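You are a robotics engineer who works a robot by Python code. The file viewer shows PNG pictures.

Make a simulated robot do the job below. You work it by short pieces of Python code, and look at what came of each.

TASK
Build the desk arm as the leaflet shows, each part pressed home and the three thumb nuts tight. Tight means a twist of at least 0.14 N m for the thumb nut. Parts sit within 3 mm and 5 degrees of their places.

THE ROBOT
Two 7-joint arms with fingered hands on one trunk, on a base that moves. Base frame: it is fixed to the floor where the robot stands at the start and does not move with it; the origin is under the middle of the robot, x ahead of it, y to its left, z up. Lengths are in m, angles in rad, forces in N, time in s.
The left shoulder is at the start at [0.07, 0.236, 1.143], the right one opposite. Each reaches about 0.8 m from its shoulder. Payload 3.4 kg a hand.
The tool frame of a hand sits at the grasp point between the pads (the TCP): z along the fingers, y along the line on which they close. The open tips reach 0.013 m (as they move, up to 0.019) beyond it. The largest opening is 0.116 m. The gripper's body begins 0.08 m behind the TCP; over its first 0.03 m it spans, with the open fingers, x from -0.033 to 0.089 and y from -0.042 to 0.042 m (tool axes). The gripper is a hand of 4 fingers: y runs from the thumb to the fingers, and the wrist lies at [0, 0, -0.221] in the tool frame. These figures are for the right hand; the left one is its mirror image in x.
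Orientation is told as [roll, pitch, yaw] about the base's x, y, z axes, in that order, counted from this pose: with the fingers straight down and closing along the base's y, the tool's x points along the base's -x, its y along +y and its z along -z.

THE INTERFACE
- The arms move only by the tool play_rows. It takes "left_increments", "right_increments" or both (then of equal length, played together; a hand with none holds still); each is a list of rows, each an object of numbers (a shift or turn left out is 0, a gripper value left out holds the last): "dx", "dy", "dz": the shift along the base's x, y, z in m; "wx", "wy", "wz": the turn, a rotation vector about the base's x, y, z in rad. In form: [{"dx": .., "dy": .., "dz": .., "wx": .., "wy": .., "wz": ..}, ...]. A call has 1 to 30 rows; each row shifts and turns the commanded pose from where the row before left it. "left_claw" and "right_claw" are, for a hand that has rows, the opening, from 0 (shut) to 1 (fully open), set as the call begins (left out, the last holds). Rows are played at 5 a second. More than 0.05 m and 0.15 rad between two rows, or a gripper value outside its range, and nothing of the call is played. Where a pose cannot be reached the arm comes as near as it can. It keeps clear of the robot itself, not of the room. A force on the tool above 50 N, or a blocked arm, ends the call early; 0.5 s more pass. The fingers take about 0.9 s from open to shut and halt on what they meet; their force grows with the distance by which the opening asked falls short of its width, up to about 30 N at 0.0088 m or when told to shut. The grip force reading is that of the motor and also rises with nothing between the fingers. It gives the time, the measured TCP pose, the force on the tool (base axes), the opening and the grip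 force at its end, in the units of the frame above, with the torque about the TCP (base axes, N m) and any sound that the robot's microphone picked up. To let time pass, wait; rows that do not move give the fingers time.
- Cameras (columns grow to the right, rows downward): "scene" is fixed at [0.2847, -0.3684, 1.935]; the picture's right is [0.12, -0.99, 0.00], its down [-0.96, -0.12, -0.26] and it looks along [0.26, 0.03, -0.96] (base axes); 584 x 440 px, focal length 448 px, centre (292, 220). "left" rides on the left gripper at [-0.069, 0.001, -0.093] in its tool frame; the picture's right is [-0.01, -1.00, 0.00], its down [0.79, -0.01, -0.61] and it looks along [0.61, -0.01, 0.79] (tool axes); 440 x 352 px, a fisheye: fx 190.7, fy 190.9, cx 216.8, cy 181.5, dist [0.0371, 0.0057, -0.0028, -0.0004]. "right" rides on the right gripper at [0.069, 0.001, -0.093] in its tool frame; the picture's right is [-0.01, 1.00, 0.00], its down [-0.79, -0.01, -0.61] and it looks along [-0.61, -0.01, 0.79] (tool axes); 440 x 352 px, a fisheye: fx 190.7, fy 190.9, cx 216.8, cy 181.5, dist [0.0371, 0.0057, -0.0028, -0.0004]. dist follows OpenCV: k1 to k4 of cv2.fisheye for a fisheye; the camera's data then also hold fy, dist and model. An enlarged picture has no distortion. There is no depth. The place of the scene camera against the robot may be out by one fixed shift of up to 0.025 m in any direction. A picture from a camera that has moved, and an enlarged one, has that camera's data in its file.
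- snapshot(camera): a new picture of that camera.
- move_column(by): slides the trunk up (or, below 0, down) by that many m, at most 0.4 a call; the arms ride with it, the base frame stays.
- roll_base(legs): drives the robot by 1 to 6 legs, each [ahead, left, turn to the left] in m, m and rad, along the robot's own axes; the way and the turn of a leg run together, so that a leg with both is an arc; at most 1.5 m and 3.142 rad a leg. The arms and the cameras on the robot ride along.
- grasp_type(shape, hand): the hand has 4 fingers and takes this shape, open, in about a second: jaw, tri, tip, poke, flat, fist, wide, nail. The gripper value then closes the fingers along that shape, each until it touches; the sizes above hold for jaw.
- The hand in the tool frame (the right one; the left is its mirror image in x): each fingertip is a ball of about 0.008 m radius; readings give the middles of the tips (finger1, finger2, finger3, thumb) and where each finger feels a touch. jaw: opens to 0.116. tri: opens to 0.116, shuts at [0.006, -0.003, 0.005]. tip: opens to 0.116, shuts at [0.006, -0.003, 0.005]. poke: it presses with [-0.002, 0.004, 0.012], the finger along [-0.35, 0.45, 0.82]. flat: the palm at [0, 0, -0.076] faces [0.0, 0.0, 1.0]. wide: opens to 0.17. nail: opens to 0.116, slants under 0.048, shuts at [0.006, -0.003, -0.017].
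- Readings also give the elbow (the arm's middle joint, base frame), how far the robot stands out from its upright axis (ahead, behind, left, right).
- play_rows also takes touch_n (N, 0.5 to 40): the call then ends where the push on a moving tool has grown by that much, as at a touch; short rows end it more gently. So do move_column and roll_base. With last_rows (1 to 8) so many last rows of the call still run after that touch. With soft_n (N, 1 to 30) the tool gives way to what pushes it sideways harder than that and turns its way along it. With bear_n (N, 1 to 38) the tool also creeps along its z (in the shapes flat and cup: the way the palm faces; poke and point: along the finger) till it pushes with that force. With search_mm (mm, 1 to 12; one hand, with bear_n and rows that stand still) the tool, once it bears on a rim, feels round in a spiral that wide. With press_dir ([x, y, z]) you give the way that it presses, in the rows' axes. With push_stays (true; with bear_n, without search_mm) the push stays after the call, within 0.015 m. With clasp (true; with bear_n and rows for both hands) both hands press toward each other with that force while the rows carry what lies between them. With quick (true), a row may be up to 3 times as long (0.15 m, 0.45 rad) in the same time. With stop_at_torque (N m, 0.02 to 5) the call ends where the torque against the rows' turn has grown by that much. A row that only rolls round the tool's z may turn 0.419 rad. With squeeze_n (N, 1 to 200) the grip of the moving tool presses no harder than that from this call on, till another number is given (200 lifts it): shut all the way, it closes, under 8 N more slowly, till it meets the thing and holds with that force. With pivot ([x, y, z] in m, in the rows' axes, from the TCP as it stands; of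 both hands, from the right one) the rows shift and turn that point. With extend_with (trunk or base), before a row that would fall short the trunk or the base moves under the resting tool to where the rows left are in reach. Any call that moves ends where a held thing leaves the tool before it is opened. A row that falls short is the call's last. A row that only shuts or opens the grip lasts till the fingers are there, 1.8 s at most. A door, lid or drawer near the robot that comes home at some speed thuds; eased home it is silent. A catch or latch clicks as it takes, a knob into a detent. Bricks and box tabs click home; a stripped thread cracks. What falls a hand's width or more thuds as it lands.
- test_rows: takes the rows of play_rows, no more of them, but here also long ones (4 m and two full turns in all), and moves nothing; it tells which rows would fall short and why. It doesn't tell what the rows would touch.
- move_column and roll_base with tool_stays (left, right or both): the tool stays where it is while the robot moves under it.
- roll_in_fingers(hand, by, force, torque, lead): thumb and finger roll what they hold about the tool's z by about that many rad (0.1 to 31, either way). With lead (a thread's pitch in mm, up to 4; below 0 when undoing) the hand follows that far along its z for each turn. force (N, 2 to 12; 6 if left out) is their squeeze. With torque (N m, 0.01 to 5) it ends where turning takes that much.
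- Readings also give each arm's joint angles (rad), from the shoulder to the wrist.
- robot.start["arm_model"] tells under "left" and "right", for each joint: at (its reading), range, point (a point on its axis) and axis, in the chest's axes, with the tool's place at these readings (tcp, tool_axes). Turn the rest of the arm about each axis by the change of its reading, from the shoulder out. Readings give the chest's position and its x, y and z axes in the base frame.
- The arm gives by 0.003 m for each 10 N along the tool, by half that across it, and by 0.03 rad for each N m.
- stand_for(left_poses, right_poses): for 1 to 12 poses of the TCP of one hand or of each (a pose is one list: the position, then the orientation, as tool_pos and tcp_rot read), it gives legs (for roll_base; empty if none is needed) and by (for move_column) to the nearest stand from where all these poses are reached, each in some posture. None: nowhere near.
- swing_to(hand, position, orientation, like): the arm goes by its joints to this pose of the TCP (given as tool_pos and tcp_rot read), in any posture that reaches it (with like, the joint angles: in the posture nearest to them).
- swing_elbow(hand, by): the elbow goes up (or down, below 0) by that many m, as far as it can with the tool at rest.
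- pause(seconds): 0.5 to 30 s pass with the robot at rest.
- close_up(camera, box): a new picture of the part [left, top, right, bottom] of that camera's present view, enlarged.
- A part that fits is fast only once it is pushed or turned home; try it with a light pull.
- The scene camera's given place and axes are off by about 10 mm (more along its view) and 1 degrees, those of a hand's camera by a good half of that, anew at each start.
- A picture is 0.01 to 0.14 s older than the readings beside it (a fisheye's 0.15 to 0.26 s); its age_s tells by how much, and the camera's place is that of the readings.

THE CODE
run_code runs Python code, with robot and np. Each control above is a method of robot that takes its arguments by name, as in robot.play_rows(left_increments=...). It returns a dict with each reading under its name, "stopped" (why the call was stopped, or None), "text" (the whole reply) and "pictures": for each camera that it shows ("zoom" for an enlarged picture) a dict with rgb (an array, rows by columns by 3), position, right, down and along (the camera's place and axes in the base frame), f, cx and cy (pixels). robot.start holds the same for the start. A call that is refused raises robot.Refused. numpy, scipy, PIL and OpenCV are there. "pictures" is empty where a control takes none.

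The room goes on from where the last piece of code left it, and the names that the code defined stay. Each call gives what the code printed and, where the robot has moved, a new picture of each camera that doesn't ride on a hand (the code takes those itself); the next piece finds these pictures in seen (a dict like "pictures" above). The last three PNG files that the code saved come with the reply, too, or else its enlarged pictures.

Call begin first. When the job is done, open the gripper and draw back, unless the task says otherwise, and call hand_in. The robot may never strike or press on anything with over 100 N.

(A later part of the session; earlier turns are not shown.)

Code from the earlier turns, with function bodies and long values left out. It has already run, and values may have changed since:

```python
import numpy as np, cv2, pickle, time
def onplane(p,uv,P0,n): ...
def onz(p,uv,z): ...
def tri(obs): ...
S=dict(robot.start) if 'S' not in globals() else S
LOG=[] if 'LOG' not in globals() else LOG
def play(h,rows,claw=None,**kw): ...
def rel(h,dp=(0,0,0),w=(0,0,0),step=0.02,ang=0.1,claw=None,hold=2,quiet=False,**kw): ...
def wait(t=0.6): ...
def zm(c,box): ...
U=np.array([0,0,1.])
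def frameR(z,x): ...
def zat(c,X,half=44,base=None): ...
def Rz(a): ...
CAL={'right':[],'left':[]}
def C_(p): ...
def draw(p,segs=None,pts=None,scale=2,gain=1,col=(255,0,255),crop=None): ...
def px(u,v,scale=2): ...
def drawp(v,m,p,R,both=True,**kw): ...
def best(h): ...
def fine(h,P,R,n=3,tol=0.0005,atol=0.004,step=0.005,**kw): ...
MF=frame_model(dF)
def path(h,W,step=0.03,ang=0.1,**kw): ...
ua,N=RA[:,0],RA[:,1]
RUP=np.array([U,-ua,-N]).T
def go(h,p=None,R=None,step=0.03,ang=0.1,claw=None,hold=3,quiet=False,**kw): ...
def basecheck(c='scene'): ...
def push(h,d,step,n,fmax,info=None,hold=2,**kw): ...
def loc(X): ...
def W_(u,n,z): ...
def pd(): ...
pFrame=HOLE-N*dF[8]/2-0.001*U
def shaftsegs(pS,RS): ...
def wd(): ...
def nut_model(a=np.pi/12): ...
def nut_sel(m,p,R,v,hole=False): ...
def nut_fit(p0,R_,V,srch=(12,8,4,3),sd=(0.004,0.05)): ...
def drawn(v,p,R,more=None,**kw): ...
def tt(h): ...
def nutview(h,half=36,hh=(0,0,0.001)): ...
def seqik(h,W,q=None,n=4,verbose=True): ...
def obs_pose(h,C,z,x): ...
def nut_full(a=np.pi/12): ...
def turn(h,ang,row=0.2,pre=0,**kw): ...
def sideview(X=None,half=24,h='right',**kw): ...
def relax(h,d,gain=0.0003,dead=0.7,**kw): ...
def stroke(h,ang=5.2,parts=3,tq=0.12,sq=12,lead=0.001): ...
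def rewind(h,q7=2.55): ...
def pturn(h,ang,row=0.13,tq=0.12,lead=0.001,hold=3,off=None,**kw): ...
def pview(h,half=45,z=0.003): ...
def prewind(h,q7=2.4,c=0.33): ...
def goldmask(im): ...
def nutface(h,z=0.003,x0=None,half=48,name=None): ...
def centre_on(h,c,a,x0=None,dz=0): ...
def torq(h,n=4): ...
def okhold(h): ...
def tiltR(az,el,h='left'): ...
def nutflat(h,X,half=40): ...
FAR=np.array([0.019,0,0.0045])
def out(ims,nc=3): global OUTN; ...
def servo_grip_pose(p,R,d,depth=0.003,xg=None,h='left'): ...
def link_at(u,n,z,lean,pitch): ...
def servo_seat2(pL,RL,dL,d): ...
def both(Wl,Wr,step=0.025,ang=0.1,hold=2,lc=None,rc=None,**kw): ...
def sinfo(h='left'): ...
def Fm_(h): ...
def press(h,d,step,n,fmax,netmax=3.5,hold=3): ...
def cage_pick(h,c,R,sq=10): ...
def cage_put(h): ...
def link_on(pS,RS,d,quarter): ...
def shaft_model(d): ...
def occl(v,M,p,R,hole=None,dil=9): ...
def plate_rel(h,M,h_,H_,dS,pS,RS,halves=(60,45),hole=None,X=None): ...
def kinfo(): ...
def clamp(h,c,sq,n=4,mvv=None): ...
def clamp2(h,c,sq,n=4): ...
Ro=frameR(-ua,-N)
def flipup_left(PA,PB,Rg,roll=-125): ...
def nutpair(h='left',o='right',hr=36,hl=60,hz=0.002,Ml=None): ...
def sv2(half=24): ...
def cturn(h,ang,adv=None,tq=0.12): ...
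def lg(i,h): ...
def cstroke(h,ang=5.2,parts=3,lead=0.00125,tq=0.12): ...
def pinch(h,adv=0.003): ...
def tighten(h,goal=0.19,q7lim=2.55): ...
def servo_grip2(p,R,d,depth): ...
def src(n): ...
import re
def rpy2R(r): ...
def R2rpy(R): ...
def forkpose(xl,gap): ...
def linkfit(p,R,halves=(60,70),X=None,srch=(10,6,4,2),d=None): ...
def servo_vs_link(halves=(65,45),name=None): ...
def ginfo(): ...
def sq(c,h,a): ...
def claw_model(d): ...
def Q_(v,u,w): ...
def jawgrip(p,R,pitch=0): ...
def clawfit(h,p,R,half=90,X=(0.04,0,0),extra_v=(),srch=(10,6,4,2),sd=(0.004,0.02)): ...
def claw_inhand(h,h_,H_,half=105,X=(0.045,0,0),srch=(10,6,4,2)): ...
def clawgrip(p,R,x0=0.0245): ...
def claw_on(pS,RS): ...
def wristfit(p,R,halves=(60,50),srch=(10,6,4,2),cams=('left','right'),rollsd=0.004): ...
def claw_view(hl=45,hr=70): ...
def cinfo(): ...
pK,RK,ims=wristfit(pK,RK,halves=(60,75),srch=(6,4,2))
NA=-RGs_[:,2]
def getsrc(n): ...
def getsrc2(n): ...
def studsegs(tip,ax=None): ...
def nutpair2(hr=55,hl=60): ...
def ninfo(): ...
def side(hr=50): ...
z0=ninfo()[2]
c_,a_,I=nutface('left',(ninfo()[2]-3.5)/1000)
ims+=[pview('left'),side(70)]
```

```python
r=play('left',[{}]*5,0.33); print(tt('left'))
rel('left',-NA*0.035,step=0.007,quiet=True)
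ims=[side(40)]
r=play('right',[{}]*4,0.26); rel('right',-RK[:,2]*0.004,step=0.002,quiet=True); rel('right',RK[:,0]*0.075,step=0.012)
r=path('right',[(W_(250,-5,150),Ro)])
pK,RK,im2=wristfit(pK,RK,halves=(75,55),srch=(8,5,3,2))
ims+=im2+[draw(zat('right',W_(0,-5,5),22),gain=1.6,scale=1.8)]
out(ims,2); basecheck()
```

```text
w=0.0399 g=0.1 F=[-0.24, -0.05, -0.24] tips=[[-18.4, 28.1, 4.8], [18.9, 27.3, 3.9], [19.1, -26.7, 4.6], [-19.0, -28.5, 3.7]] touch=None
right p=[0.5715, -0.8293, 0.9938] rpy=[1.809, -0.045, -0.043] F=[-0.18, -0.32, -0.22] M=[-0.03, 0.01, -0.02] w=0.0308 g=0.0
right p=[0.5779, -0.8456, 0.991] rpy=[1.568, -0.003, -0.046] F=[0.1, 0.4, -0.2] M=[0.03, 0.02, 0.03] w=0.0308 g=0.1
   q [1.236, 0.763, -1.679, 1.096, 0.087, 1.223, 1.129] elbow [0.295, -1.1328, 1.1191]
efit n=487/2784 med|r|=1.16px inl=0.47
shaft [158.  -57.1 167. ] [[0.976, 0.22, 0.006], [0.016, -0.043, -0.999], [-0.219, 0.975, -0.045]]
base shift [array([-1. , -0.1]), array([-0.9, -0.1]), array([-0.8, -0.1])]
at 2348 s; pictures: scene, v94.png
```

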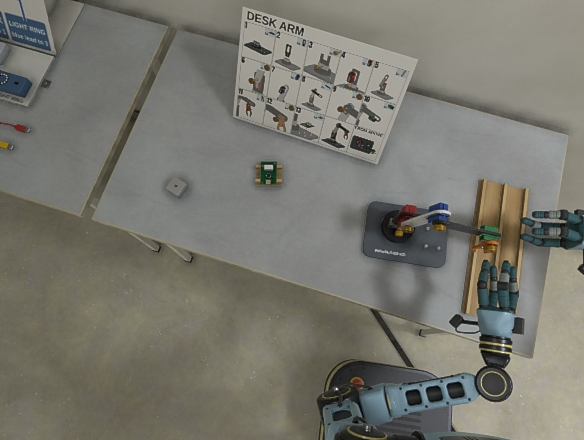

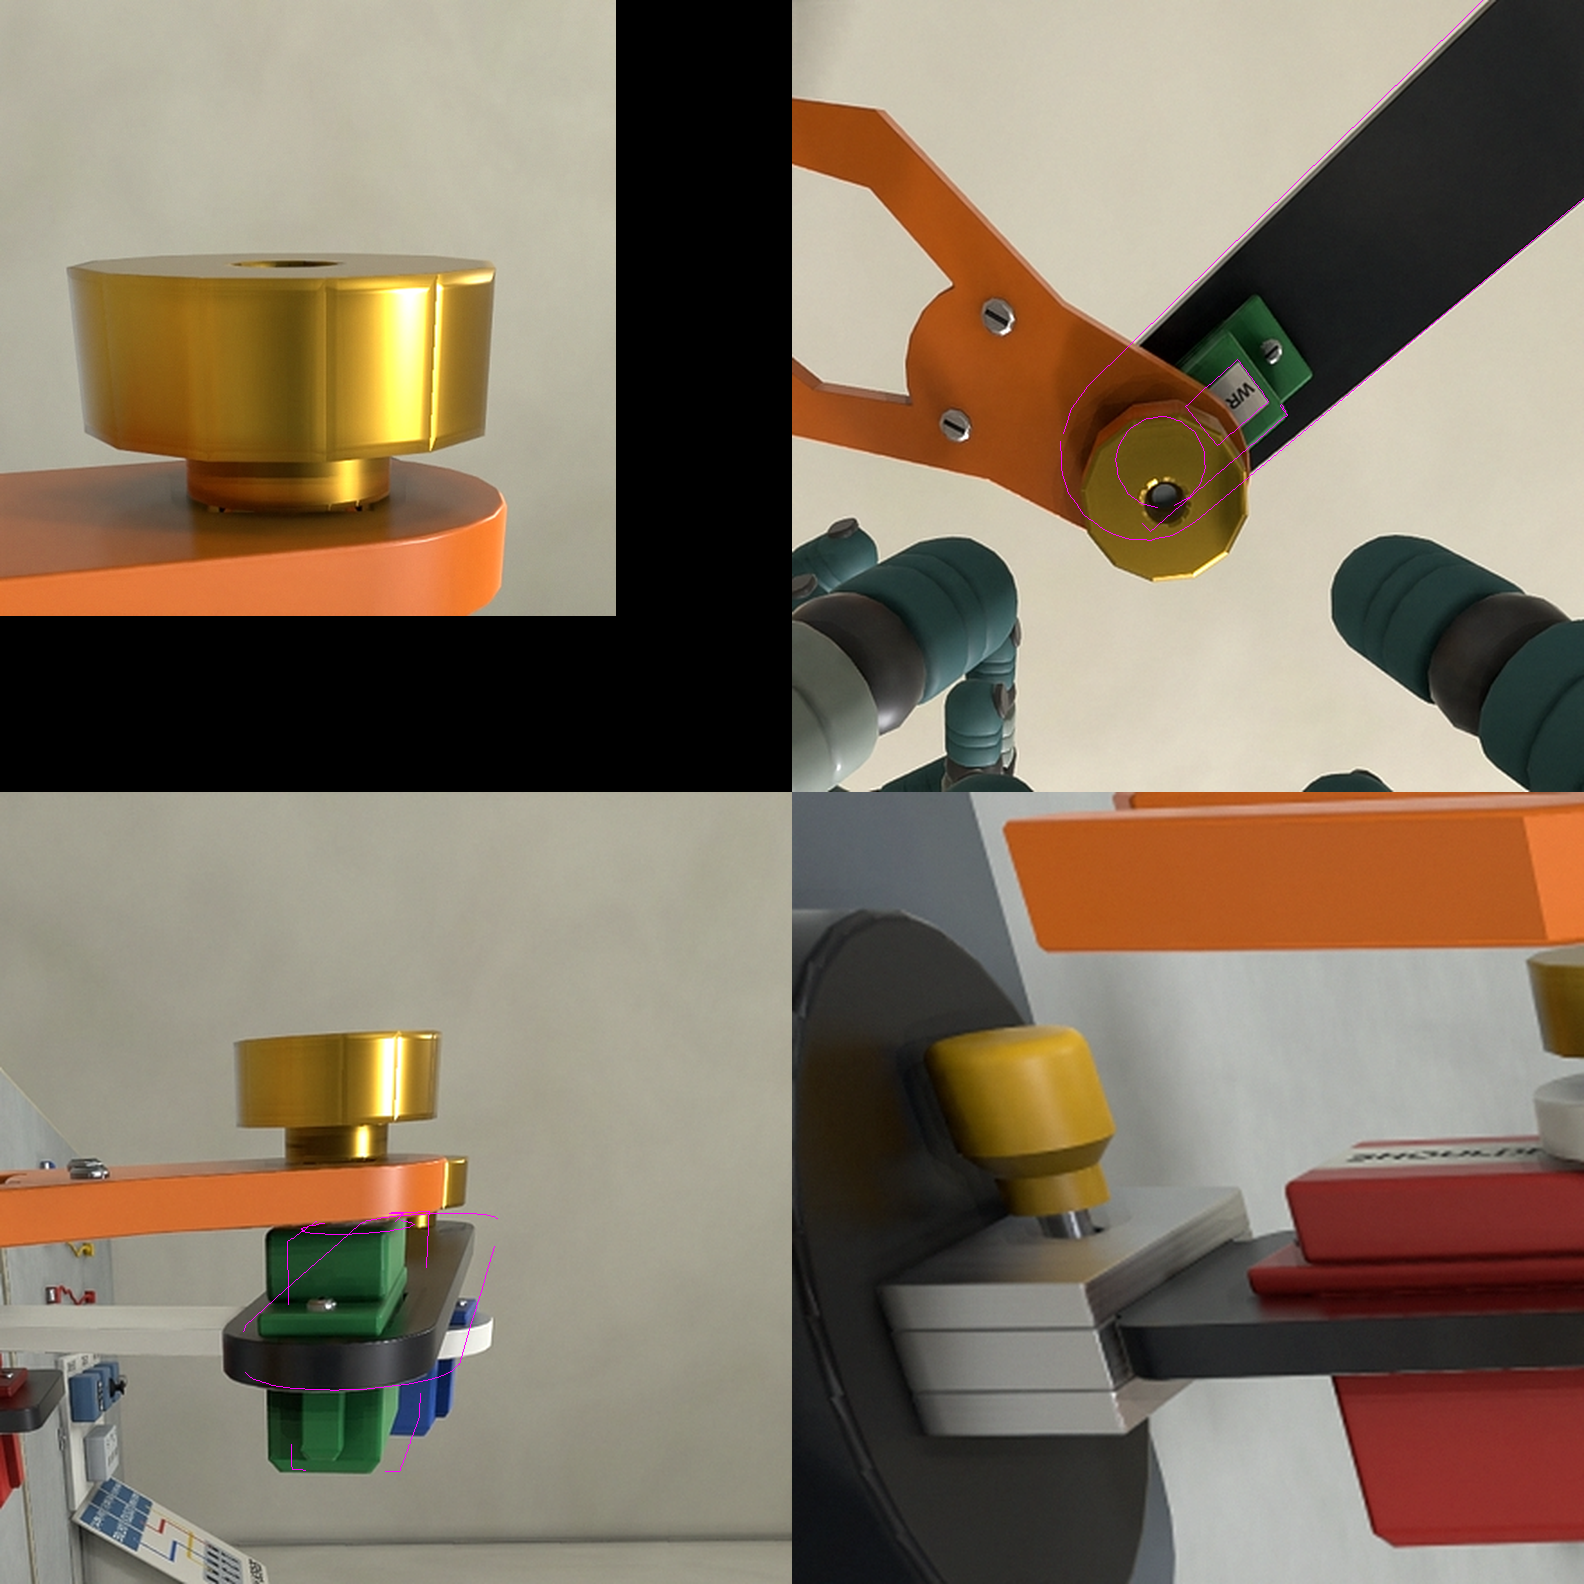

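```python
def fld(t,k):
    m=re.search(r'^'+re.escape(k)+r': (.*)$',t,flags=re.M); return m.group(1) if m else None
rows=[]
for i,(nm,kw,t) in enumerate(LOG):
    if not t: continue
    tm=fld(t,'time')
    if tm is None: continue
    hd=re.findall(r'heard[^\n]*',t)
    o=[]
    for h in('left','right'):
        f=fld(t,h+'_mean force') or fld(t,h+'_wrist_force')
        if f:
            f=np.array(eval(f))
            if np.linalg.norm(f)>9: o.append((h,fld(t,h+'_tool_pos'),fld(t,h+'_tcp_rot'),f.tolist(),fld(t,h+'_gripper_width')))
    if hd or (o and float(tm)<700): print(i,tm,nm,{k:v for k,v in kw.items() if k in('bear_n','search_mm')},hd,o)
```

```text
14.76], '0.0456')]
192 331.1 play_rows {} [] [('right', '[0.5873, -0.5965, 0.8997]', '[1.498, 1.561, -1.672]', [0.22, -0.59, 17.59], '0.0456')]
193 332.1 play_rows {} [] [('right', '[0.5893, -0.5962, 0.8994]', '[1.586, 1.556, -1.584]', [-0.39, -0.82, 20.0], '0.046')]
194 333.0 play_rows {} [] [('right', '[0.5893, -0.5962, 0.8995]', '[1.497, 1.558, -1.677]', [0.37, -0.97, 18.81], '0.046')]
195 333.9 play_rows {} [] [('right', '[0.5893, -0.5962, 0.8996]', '[1.396, 1.557, -1.775]', [-0.16, -0.94, 16.13], '0.046')]
196 334.8 play_rows {} [] [('right', '[0.5894, -0.5964, 0.8998]', '[1.272, 1.557, -1.895]', [-0.17, 0.48, 13.42], '0.0459')]
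197 335.7 play_rows {} [] [('right', '[0.5894, -0.5964, 0.8998]', '[1.284, 1.556, -1.886]', [-0.26, 0.93, 13.09], '0.0459')]
274 476.8 play_rows {} [] [('left', '[0.5716, -0.5958, 0.862]', '[0.061, -1.455, -0.075]', [-8.95, 1.9, 1.22], '0.0093')]
275 477.6 play_rows {} [] [('left', '[0.5719, -0.5957, 0.8622]', '[0.056, -1.452, -0.072]', [-10.43, 1.43, -0.64], '0.0093')]
276 478.6 play_rows {} [] [('left', '[0.5721, -0.5956, 0.8622]', '[0.054, -1.451, -0.073]', [-11.38, 1.18, -0.29], '0.0094')]
277 479.4 play_rows {} [] [('left', '[0.572, -0.5959, 0.8627]', '[0.052, -1.452, -0.071]', [-13.03, 0.45, -0.23], '0.0094')]
278 480.3 play_rows {} [] [('left', '[0.5719, -0.5961, 0.8627]', '[0.059, -1.451, -0.075]', [-13.04, 2.29, -0.12], '0.0094')]
279 481.0 play_rows {} [] [('left', '[0.5717, -0.5961, 0.8628]', '[0.056, -1.452, -0.073]', [-10.65, 1.41, -0.7], '0.0094')]
280 481.7 play_rows {} [] [('left', '[0.5717, -0.596, 0.8628]', '[0.056, -1.452, -0.073]', [-9.61, 1.48, -0.52], '0.0094')]
297 497.1 play_rows {} [] [('left', '[0.5726, -0.5952, 0.8625]', '[0.062, -1.452, -0.077]', [-11.94, 1.57, 0.28], '0.0092')]
298 498.2 play_rows {} [] [('left', '[0.5738, -0.596, 0.8621]', '[0.062, -1.452, -0.079]', [-12.86, 2.2, 0.98], '0.0092')]
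299 501.0 play_rows {} [] [('left', '[0.5736, -0.5959, 0.8621]', '[0.057, -1.451, -0.074]', [-9.42, 0.5, 0.48], '0.0092')]
329 548.6 play_rows {'bear_n': 22} [] [('right', '[0.5922, -0.5793, 0.9558]', '[-0.208, -0.137, 1.572]', [0.32, -0.44, 17.84], '0.0')]
330 549.9 play_rows {} [] [('right', '[0.5921, -0.5793, 0.9558]', '[-0.208, -0.137, 1.572]', [-0.03, 0.22, 21.03], '0.0')]
331 550.9 play_rows {} [] [('right', '[0.592, -0.5793, 0.9557]', '[-0.208, -0.137, 1.572]', [0.09, 0.01, 21.26], '0.0')]
332 551.6 play_rows {} [] [('right', '[0.5918, -0.5793, 0.9558]', '[-0.208, -0.137, 1.572]', [-0.01, -0.38, 21.5], '0.0')]
333 552.8 play_rows {} [] [('left', '[0.5757, -0.5956, 0.8635]', '[0.054, -1.456, -0.07]', [-9.97, 2.33, 1.12], '0.0052'), ('right', '[0.5909, -0.5805, 0.9558]', '[-0.209, -0.137, 1.572]', [0.49, -0.41, 20.74], '0.0')]
334 553.6 play_rows {} [] [('left', '[0.5758, -0.5956, 0.8635]', '[0.056, -1.453, -0.072]', [-11.9, 2.78, 1.57], '0.0052'), ('right', '[0.591, -0.5805, 0.9557]', '[-0.209, -0.137, 1.572]', [0.62, -0.55, 19.92], '0.0')]
335 554.4 play_rows {} [] [('left', '[0.5757, -0.5959, 0.8623]', '[0.058, -1.451, -0.076]', [-14.18, 2.49, -0.7], '0.0052'), ('right', '[0.5909, -0.5805, 0.9556]', '[-0.209, -0.136, 1.572]', [0.47, -0.53, 22.0], '0.0')]
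336 555.2 play_rows {} [] [('left', '[0.5759, -0.5959, 0.8622]', '[0.058, -1.451, -0.074]', [-16.3, 2.72, 0.23], '0.0052'), ('right', '[0.5905, -0.5805, 0.9557]', '[-0.21, -0.137, 1.571]', [1.0, -0.5, 20.78], '0.0')]
337 556.0 play_rows {} [] [('left', '[0.576, -0.5959, 0.8622]', '[0.056, -1.45, -0.075]', [-18.37, 2.84, 0.55], '0.0053'), ('right', '[0.5903, -0.5801, 0.9547]', '[-0.21, -0.137, 1.571]', [0.87, -0.28, 20.75], '0.0')]
338 556.8 play_rows {} [] [('left', '[0.5762, -0.5959, 0.8622]', '[0.056, -1.448, -0.075]', [-20.48, 2.3, 0.91], '0.0053'), ('right', '[0.5901, -0.5801, 0.9547]', '[-0.21, -0.137, 1.571]', [1.58, -0.61, 20.14], '0.0')]
339 557.6 play_rows {} [] [('left', '[0.5767, -0.5952, 0.8636]', '[0.056, -1.448, -0.075]', [-24.1, 2.13, -0.11], '0.0054'), ('right', '[0.5899, -0.5798, 0.9566]', '[-0.212, -0.137, 1.571]', [1.15, -0.04, 20.75], '0.0')]
340 558.3 play_rows {} [] [('left', '[0.5767, -0.5952, 0.8638]', '[0.059, -1.45, -0.077]', [-20.51, 2.52, -1.91], '0.0054'), ('right', '[0.5904, -0.5798, 0.9566]', '[-0.214, -0.137, 1.571]', [0.44, -0.83, 23.24], '0.0')]
341 559.0 play_rows {} [] [('left', '[0.5765, -0.5952, 0.8637]', '[0.057, -1.452, -0.075]', [-17.33, 1.95, -0.02], '0.0054'), ('right', '[0.5908, -0.5802, 0.9551]', '[-0.212, -0.137, 1.571]', [0.26, -0.63, 23.52], '0.0')]
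342 559.8 play_rows {} [] [('left', '[0.5764, -0.5952, 0.8638]', '[0.06, -1.453, -0.077]', [-14.5, 2.15, -1.59], '0.0054'), ('right', '[0.5911, -0.5802, 0.9551]', '[-0.212, -0.137, 1.571]', [0.37, -0.85, 23.94], '0.0')]
343 560.5 play_rows {} [] [('left', '[0.5762, -0.5952, 0.8636]', '[0.057, -1.455, -0.071]', [-11.03, 2.12, -0.15], '0.0054'), ('right', '[0.5913, -0.5787, 0.9554]', '[-0.21, -0.135, 1.571]', [0.33, -0.53, 22.35], '0.0')]
344 561.2 play_rows {} [] [('right', '[0.5927, -0.5821, 0.9559]', '[-0.21, -0.135, 1.571]', [0.65, 0.53, 23.76], '0.0')]
345 562.0 play_rows {} [] [('right', '[0.5924, -0.5819, 0.9559]', '[-0.208, -0.135, 1.571]', [0.22, -0.53, 23.71], '0.0')]
346 562.6 play_rows {} [] [('right', '[0.5929, -0.582, 0.9559]', '[-0.208, -0.135, 1.571]', [0.36, -0.99, 22.5], '0.0')]
347 563.4 play_rows {} [] [('right', '[0.5932, -0.5821, 0.9559]', '[-0.208, -0.135, 1.571]', [0.15, 0.06, 22.78], '0.0')]
348 564.1 play_rows {} [] [('right', '[0.5932, -0.582, 0.9559]', '[-0.208, -0.135, 1.571]', [0.38, -0.5, 23.4], '0.0')]
349 564.8 play_rows {} [] [('right', '[0.5932, -0.582, 0.9559]', '[-0.208, -0.135, 1.571]', [0.14, 0.27, 22.91], '0.0')]
350 565.5 play_rows {} [] [('right', '[0.5931, -0.5821, 0.9559]', '[-0.208, -0.135, 1.571]', [0.28, -0.24, 22.76], '0.0')]
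351 566.2 play_rows {} [] [('right', '[0.5931, -0.582, 0.9559]', '[-0.208, -0.135, 1.571]', [-0.27, -0.59, 22.42], '0.0')]
352 567.0 play_rows {} [] [('right', '[0.593, -0.582, 0.9559]', '[-0.208, -0.135, 1.571]', [0.5, -1.04, 22.67], '0.0')]
353 567.8 play_rows {} [] [('right', '[0.5929, -0.582, 0.9559]', '[-0.208, -0.135, 1.571]', [-0.02, -0.53, 22.61], '0.0')]
354 568.6 play_rows {} [] [('right', '[0.5929, -0.582, 0.9559]', '[-0.208, -0.135, 1.571]', [0.13, -0.63, 22.42], '0.0')]
355 569.4 play_rows {} [] [('right', '[0.5926, -0.582, 0.9559]', '[-0.208, -0.135, 1.571]', [-0.03, -0.68, 22.44], '0.0')]
356 570.2 play_rows {} [] [('right', '[0.5923, -0.582, 0.956]', '[-0.208, -0.135, 1.571]', [0.0, -0.79, 21.37], '0.0')]
357 571.0 play_rows {} [] [('left', '[0.5758, -0.5955, 0.8624]', '[0.057, -1.457, -0.072]', [-8.0, 3.46, 3.95], '0.0053'), ('right', '[0.5921, -0.5793, 0.9557]', '[-0.21, -0.135, 1.571]', [0.51, -0.65, 20.28], '0.0')]
358 574.0 play_rows {} [] [('right', '[0.5918, -0.581, 0.9569]', '[-0.207, -0.137, 1.573]', [-0.25, -0.22, 23.07], '0.0')]
359 575.3 play_rows {} [] [('right', '[0.5918, -0.581, 0.9569]', '[-0.207, -0.137, 1.573]', [0.3, 0.09, 22.69], '0.0')]
413 654.6 play_rows {} [] [('left', '[0.5798, -0.5941, 0.9009]', '[-0.746, -1.55, 0.728]', [-10.49, 0.41, -0.71], '0.0237')]
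414 655.6 play_rows {} [] [('left', '[0.58, -0.5941, 0.901]', '[-0.557, -1.543, 0.534]', [-11.2, 0.43, -1.07], '0.0238')]
415 656.6 play_rows {} [] [('left', '[0.583, -0.5942, 0.9014]', '[-0.353, -1.539, 0.331]', [-11.51, 0.78, -1.87], '0.0239')]
447 688.1 play_rows {} ['heard: snap'] [('left', '[0.5698, -0.5938, 0.9178]', '[1.847, -1.568, -1.871]', [-10.24, 1.36, 2.07], '0.0')]
448 688.9 play_rows {} [] [('left', '[0.5699, -0.5939, 0.9178]', '[0.99, -1.57, -1.016]', [-12.0, 1.32, 2.14], '0.0')]
531 828.5 play_rows {} ['heard: snap'] []
847 1337.3 play_rows {} ['heard: snap'] [('left', '[0.5506, -0.6174, 1.0059]', '[1.568, -1.31, -1.614]', [-9.65, 0.67, 3.1], '0.0'), ('right', '[0.6054, -0.6283, 0.9852]', '[1.716, 0.009, -0.045]', [9.95, -1.11, 0.06], '0.0')]
930 1485.2 play_rows {} ['heard: snap'] []
1184 1885.0 play_rows {} ['heard: snap'] []
1295 2095.7 play_rows {} ['heard: snap'] []
at 2348 s; pictures: none, as the robot has not moved
```

```python
src('frame_model')
Rpin=tiltR(np.degrees(np.arctan2(N[1],N[0])),7,'left')
W=[(W_(150,-135,150),frameR(N,-U)@Rz(np.radians(-60))),(W_(60,-135,90),frameR(N,-U)),(W_(0,-110,22),Rpin)]
seqik('left',W); r=path('left',W,claw=0.5,step=0.025)
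vl=zat('left',W_(0,-3,45),70); vr=zat('right',W_(0,0,45),32)
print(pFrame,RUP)
out([drawp(v,MF,pFrame,RUP,gain=1.7,scale=2) for v in (vl,vr)],2)
```

```text
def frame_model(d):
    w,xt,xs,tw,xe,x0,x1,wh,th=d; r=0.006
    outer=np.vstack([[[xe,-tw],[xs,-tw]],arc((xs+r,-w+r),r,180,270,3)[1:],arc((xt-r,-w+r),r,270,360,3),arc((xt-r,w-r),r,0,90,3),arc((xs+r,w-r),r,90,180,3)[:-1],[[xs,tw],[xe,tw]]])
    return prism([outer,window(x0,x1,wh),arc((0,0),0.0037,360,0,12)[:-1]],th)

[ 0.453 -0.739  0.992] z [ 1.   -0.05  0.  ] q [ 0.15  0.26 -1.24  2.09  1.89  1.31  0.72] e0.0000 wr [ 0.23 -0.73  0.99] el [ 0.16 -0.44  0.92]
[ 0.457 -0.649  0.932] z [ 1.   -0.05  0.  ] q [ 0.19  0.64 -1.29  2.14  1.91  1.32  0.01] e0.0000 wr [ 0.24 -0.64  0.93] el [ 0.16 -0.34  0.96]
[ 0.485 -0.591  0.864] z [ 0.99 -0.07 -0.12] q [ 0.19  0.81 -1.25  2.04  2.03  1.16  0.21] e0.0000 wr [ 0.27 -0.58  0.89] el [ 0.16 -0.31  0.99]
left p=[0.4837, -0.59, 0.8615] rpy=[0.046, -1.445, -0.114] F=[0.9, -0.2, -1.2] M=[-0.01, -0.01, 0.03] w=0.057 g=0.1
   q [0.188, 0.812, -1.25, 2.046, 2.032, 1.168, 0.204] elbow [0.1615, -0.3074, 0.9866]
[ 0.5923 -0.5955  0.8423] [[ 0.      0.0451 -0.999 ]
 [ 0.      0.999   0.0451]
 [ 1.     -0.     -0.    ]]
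at 2355 s; pictures: scene, v95.png
```

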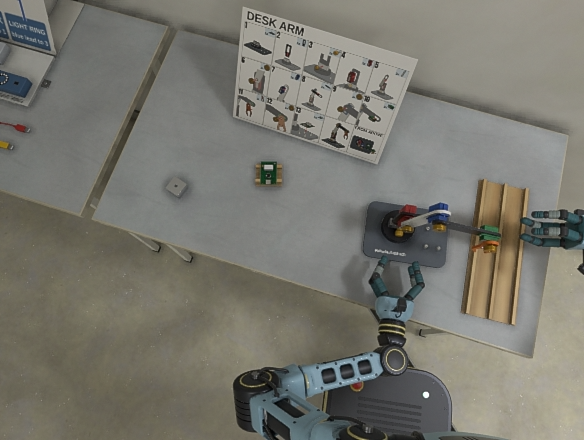

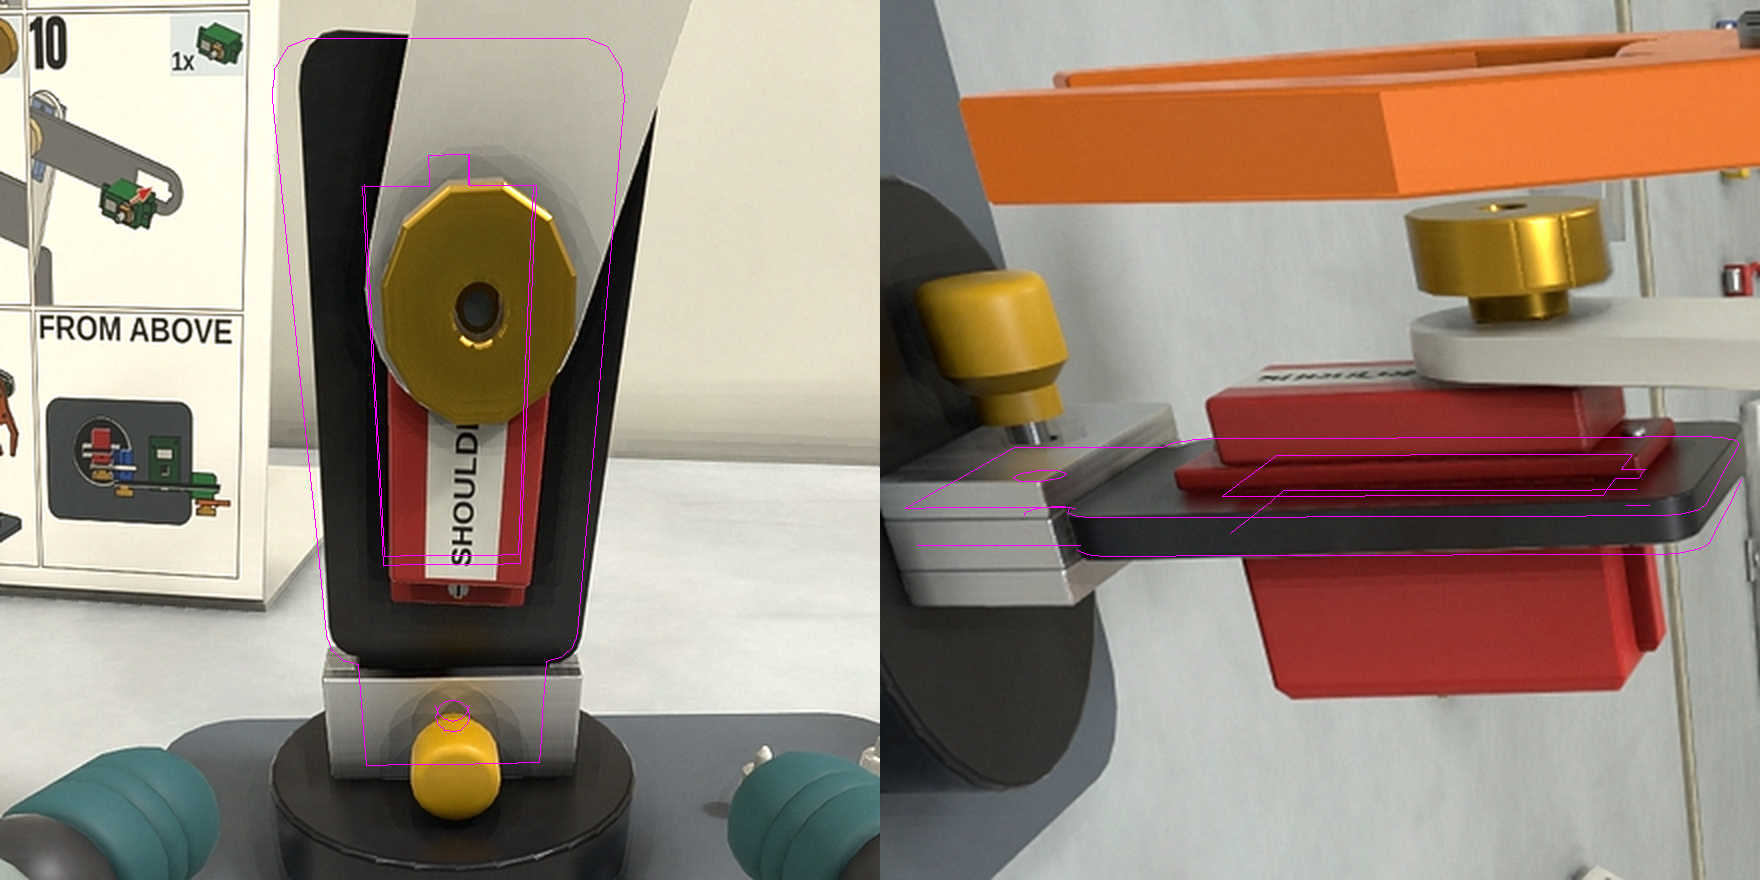

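```python
ph,res=tri([(C_(vl),px(456,782)),(C_(vr),px(974-880,284))]); print(loc(ph),res)
r=play('left',[{}]*6,0.0,squeeze_n=12)
Ppin=ph-N*0.0095-Rpin@FAR
r=path('left',[(Ppin-N*0.012,Rpin)],step=0.012); go('left',Ppin-N*0.003,Rpin,step=0.003,touch_n=2); fine('left',Ppin-N*0.003,Rpin)
def pinview(): return draw(zat('right',W_(0,-14,0),14),gain=1.7,scale=1.4)
ims=[pinview(),draw(zat('left',ph,45),gain=1.5,scale=1.4)]
push('left',N,0.001,12,6.0,info=lambda:loc(best('left')[0]),hold=3); print(tt('left'))
ims.append(pinview()); out(ims,3)
```

```text
[  0.1 -27.7  -1.7] [0.0002 0.0002]
left p=[0.5461, -0.5946, 0.8592] rpy=[-0.018, -1.448, -0.049] F=[-0.7, -1.0, 0.3] M=[0.02, 0.0, 0.0] w=0.0 g=11.5
   q [0.29, 0.73, -1.182, 1.899, 2.126, 1.049, 0.197] elbow [0.1873, -0.3242, 0.9816]
left at [0.5514, -0.5919, 0.8594] err [ 1.  -1.8  0.6] [ 0.   0.2 -0.1] F [0.04, -0.27, 0.14] w 0.0
fine err mm [0.34 0.06 1.24] deg [ 0.1   0.19 -0.06] F [0.16, -0.36, -0.28]
   0 [  1.2 -41.6  16.8] F [ 0.1  0.  -0. ] M [-0.04, 0.01, 0.0]
   1 [  0.8 -41.3  18.1] F [-0.2  0.5 -0.1] M [-0.02, 0.03, 0.0]
   2 [  0.3 -40.1  17.4] F [ 0.1  0.2 -0.2] M [-0.03, 0.02, -0.03]
   3 [  0.9 -39.3  17.6] F [ 0.  -0.2  0.5] M [-0.03, 0.0, 0.02]
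   4 [  1.8 -38.2  17.1] F [-0.2 -0.2  0. ] M [0.03, 0.0, 0.0]
   5 [  1.1 -37.7  18.1] F [ 0.  -1.3  0. ] M [0.0, 0.01, -0.01]
   6 [  1.3 -37.5  18.1] F [-0.5 -4.5  1.1] M [0.01, 0.03, 0.03]
   7 [  1.2 -37.2  18.3] F [-0.7 -6.2  0.5] M [0.01, 0.1, 0.07]
w=0.0 g=12.1 F=[-6.2, 0.96, 0.5] tips=[[-19.0, 4.7, 5.0], [19.0, 3.7, 4.3], [19.1, -4.7, 3.7], [-17.3, -6.7, 4.2]] touch=None
at 2371 s; pictures: scene, v96.png
```

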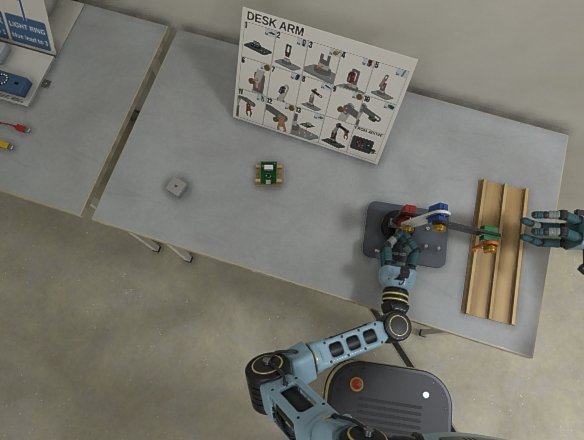

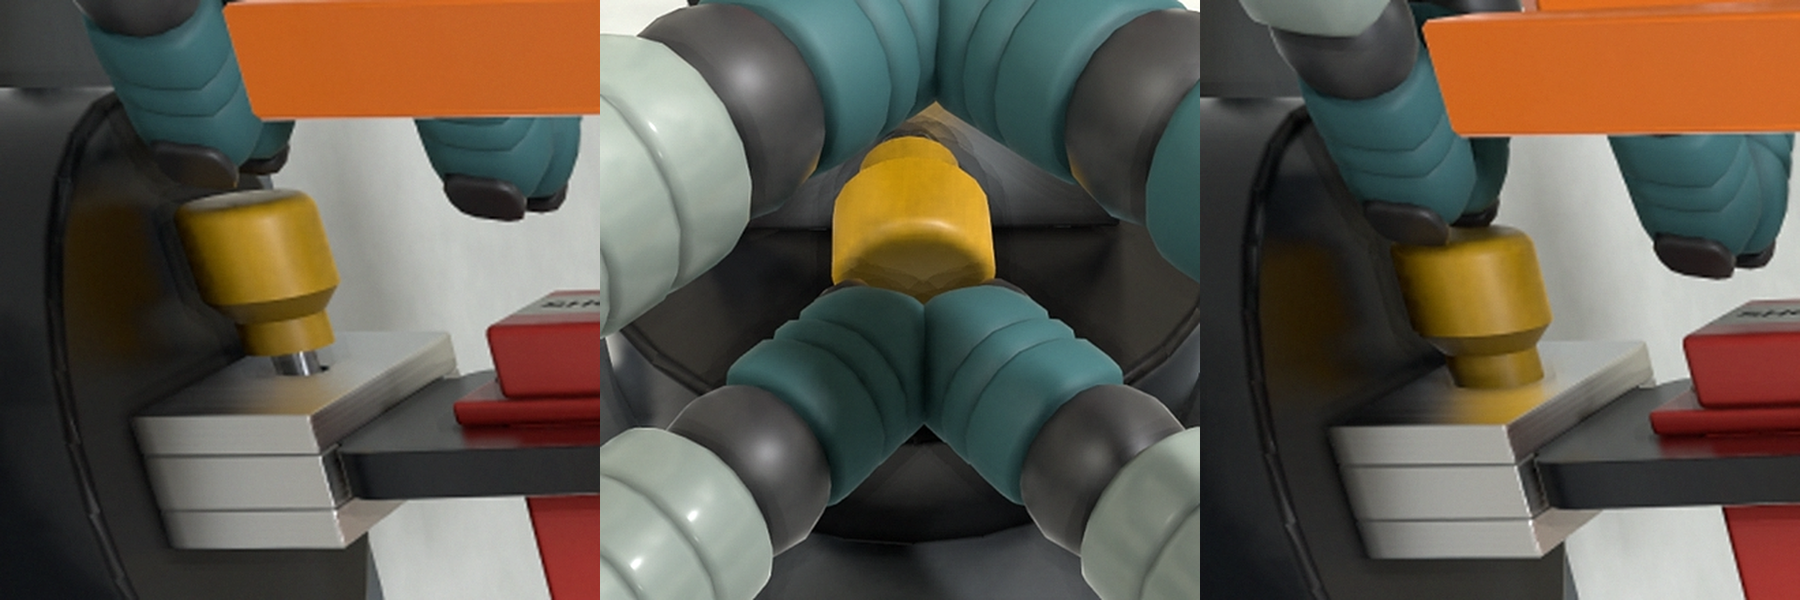

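```python
rel('left',-N*0.012,step=0.003,quiet=True)
ims=[pinview()]
r=path('left',[(W_(10,-110,30),Rpin)],claw=0.5)
wait(20); ims.append(pinview())
print(CAL.keys() if isinstance(CAL,dict) else len(CAL))
Xp=W_(80,-10,-22)
PV=[zat('right',Xp,45),zat('left',Xp,50),zat('scene',Xp,24)]
out(ims+[draw(v,gain=1.5,scale=1.4) for v in PV],3)
```

```text
left p=[0.4849, -0.6003, 0.8711] rpy=[0.025, -1.447, -0.095] F=[-0.1, 0.1, 0.7] M=[-0.03, -0.02, 0.02] w=0.0579 g=0.0
   q [0.188, 0.792, -1.236, 2.072, 2.051, 1.171, 0.157] elbow [0.1613, -0.3106, 0.9831]
dict_keys(['right', 'left'])
at 2394 s; pictures: scene, v97.png
```

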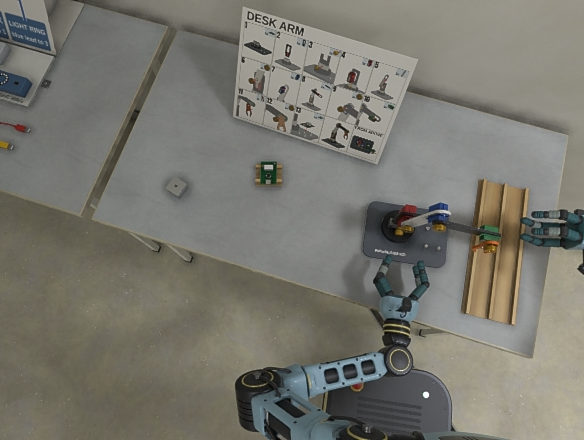

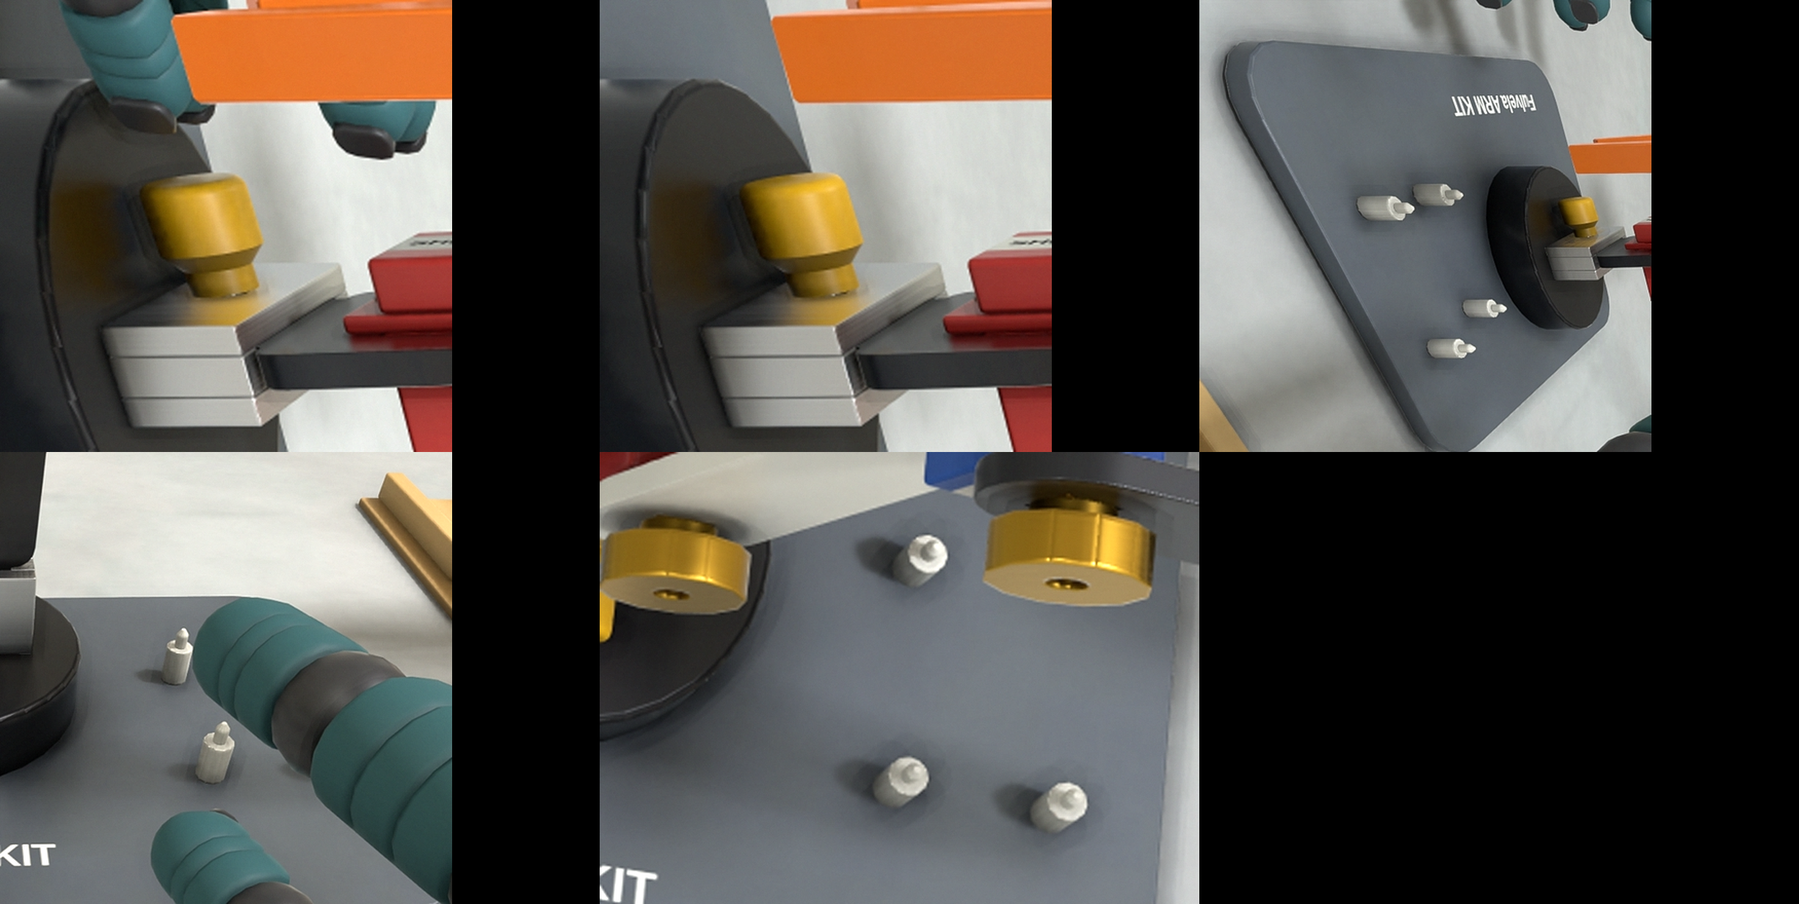

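```python
az=np.degrees(np.arctan2(N[1],N[0]))
r=path('left',[(W_(60,-115,10),tiltR(az,20,'left')),(W_(65,-95,-5),tiltR(az,25,'left'))],claw=0.8,step=0.02)
Xp=W_(75,-5,-22)
PV=[zat('right',Xp,26),zat('left',Xp,36),zat('scene',Xp,24)]
out([draw(v,gain=1.3,scale=2) for v in PV[:2]],2)
```

```text
left p=[0.4967, -0.6595, 0.8369] rpy=[0.003, -1.133, -0.07] F=[0.2, -0.7, 0.5] M=[-0.01, 0.01, 0.02] w=0.0925 g=0.1
   q [0.272, 0.572, -1.201, 2.021, 2.492, 1.225, -0.171] elbow [0.1879, -0.3608, 0.9584]
at 2395 s; pictures: scene, v98.png
```

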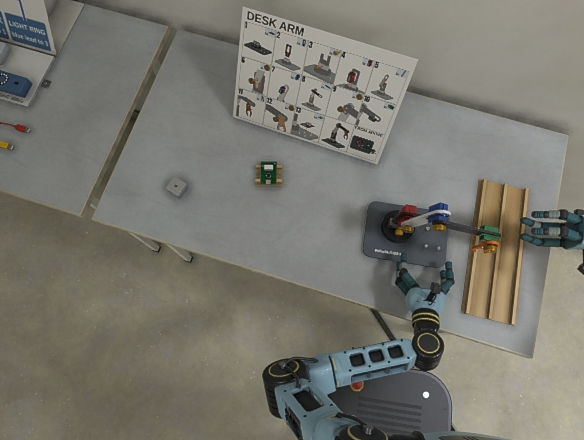

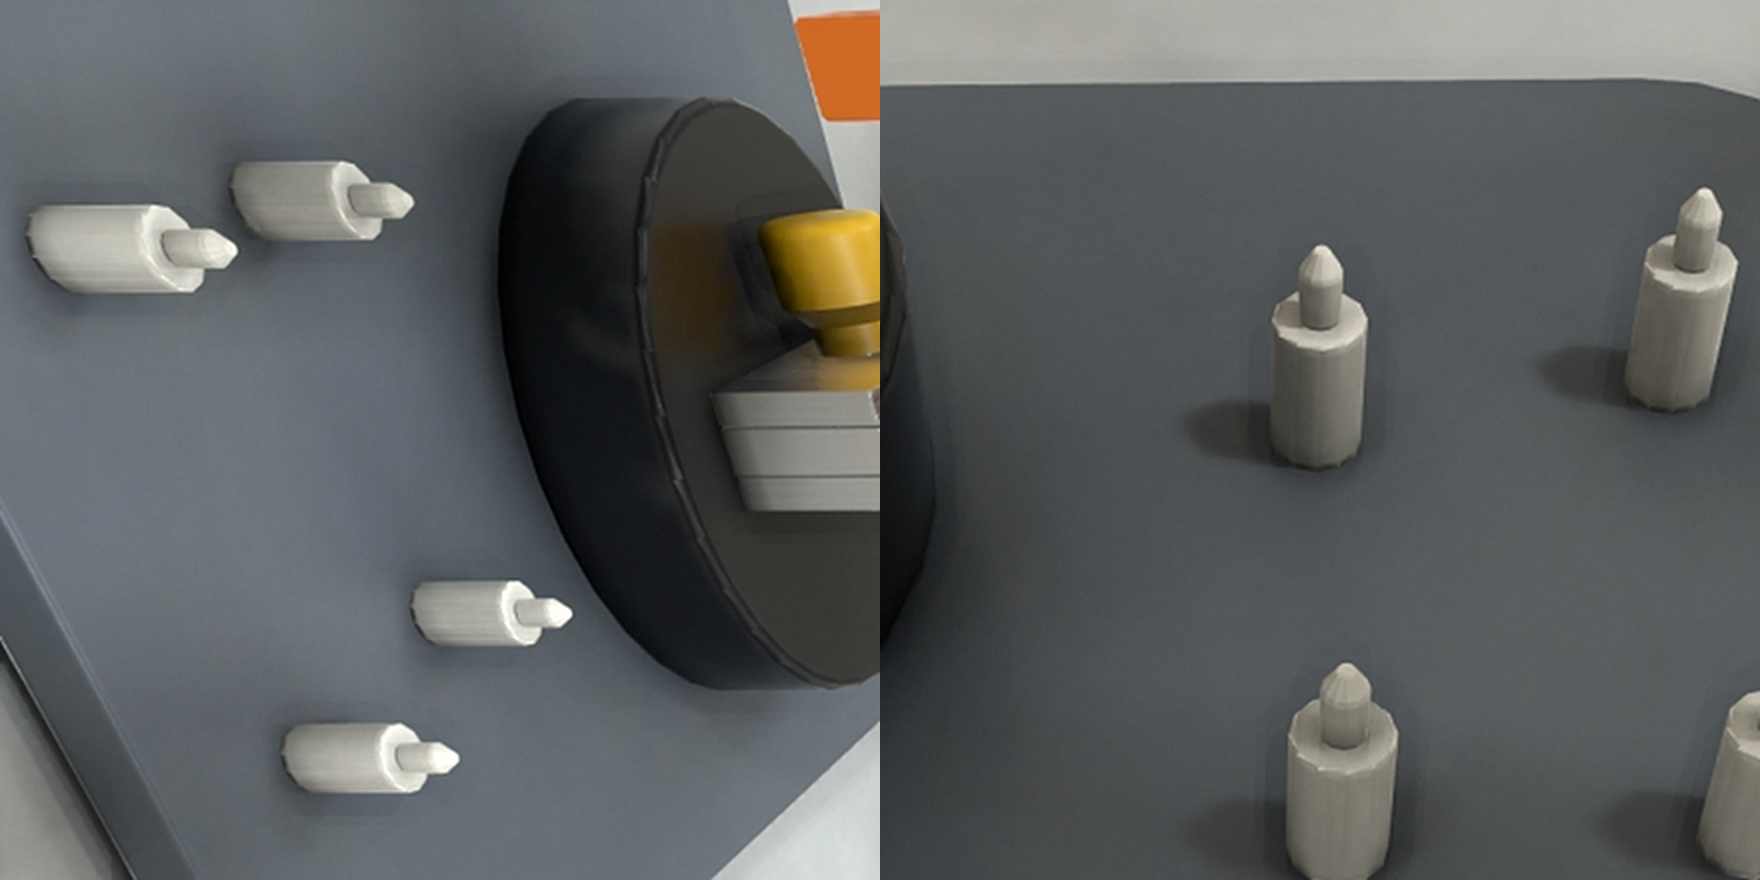

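```python
obsP={'FL':[(412,201),(1347,665)],'BL':[(570,613),(1322,247)],'BR':[(457,759),(1705,190)]}
PG={}
for k_,(a,b_) in obsP.items():
    X,res=tri([(C_(PV[0]),px(*a)),(C_(PV[1]),px(b_[0]-880,b_[1]))]); PG[k_]=X; print(k_,loc(X),res)
zt=np.mean([X[2] for X in PG.values()]); PG['FR']=onz(C_(PV[0]),px(235,249),zt); print(loc(PG['FR']),zt)
for k_,uv in {'FL':(358,200),'BL':(521,613),'BR':(404,758),'FR':(171,248)}.items():
    X=onplane(C_(PV[0]),px(*uv),PG[k_],ua); print('shoulder',k_,loc(X))
for k_,uv in {'FL':(1343,735),'BL':(1320,318),'BR':(1691,262)}.items():
    X=onplane(C_(PV[1]),px(uv[0]-880,uv[1]),PG[k_],N); print('shoulder',k_,loc(X))
X=onplane(C_(PV[1]),px(1272-880,318),PG['BL'],N); Y=onplane(C_(PV[1]),px(1368-880,318),PG['BL'],N); print('dia',np.linalg.norm(X-Y))
X=onplane(C_(PV[1]),px(1299-880,280),PG['BL'],N); Y=onplane(C_(PV[1]),px(1343-880,280),PG['BL'],N); print('dia',np.linalg.norm(X-Y))
out([draw(zat('scene',np.array([0.701,-0.248,0.82]),20),gain=1.4,scale=1.5),draw(zm('scene',[290,108,326,144]),gain=1.3,scale=1.5)],2)
```

```text
FL [ 74.2 -38.6 -14.5] [0.0008 0.0008]
BL [ 74.2   8.3 -14.7] [0.0011 0.0011]
BR [106.1  15.4 -14.8] [0.0011 0.0011]
[105.  -38.  -14.6] 0.8276497011166447
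shoulder FL [ 74.2 -38.3 -20. ]
shoulder BL [ 74.2   8.8 -20. ]
shoulder BR [106.1  15.8 -20. ]
shoulder FR [105.  -38.1 -21.2]
shoulder FL [ 74.5 -38.6 -22.2]
shoulder BL [ 74.7   8.3 -22.2]
shoulder BR [106.6  15.4 -22.4]
dia 0.008017846590876183
dia 0.0036111888812083042
at 2395 s; pictures: v99.png
```

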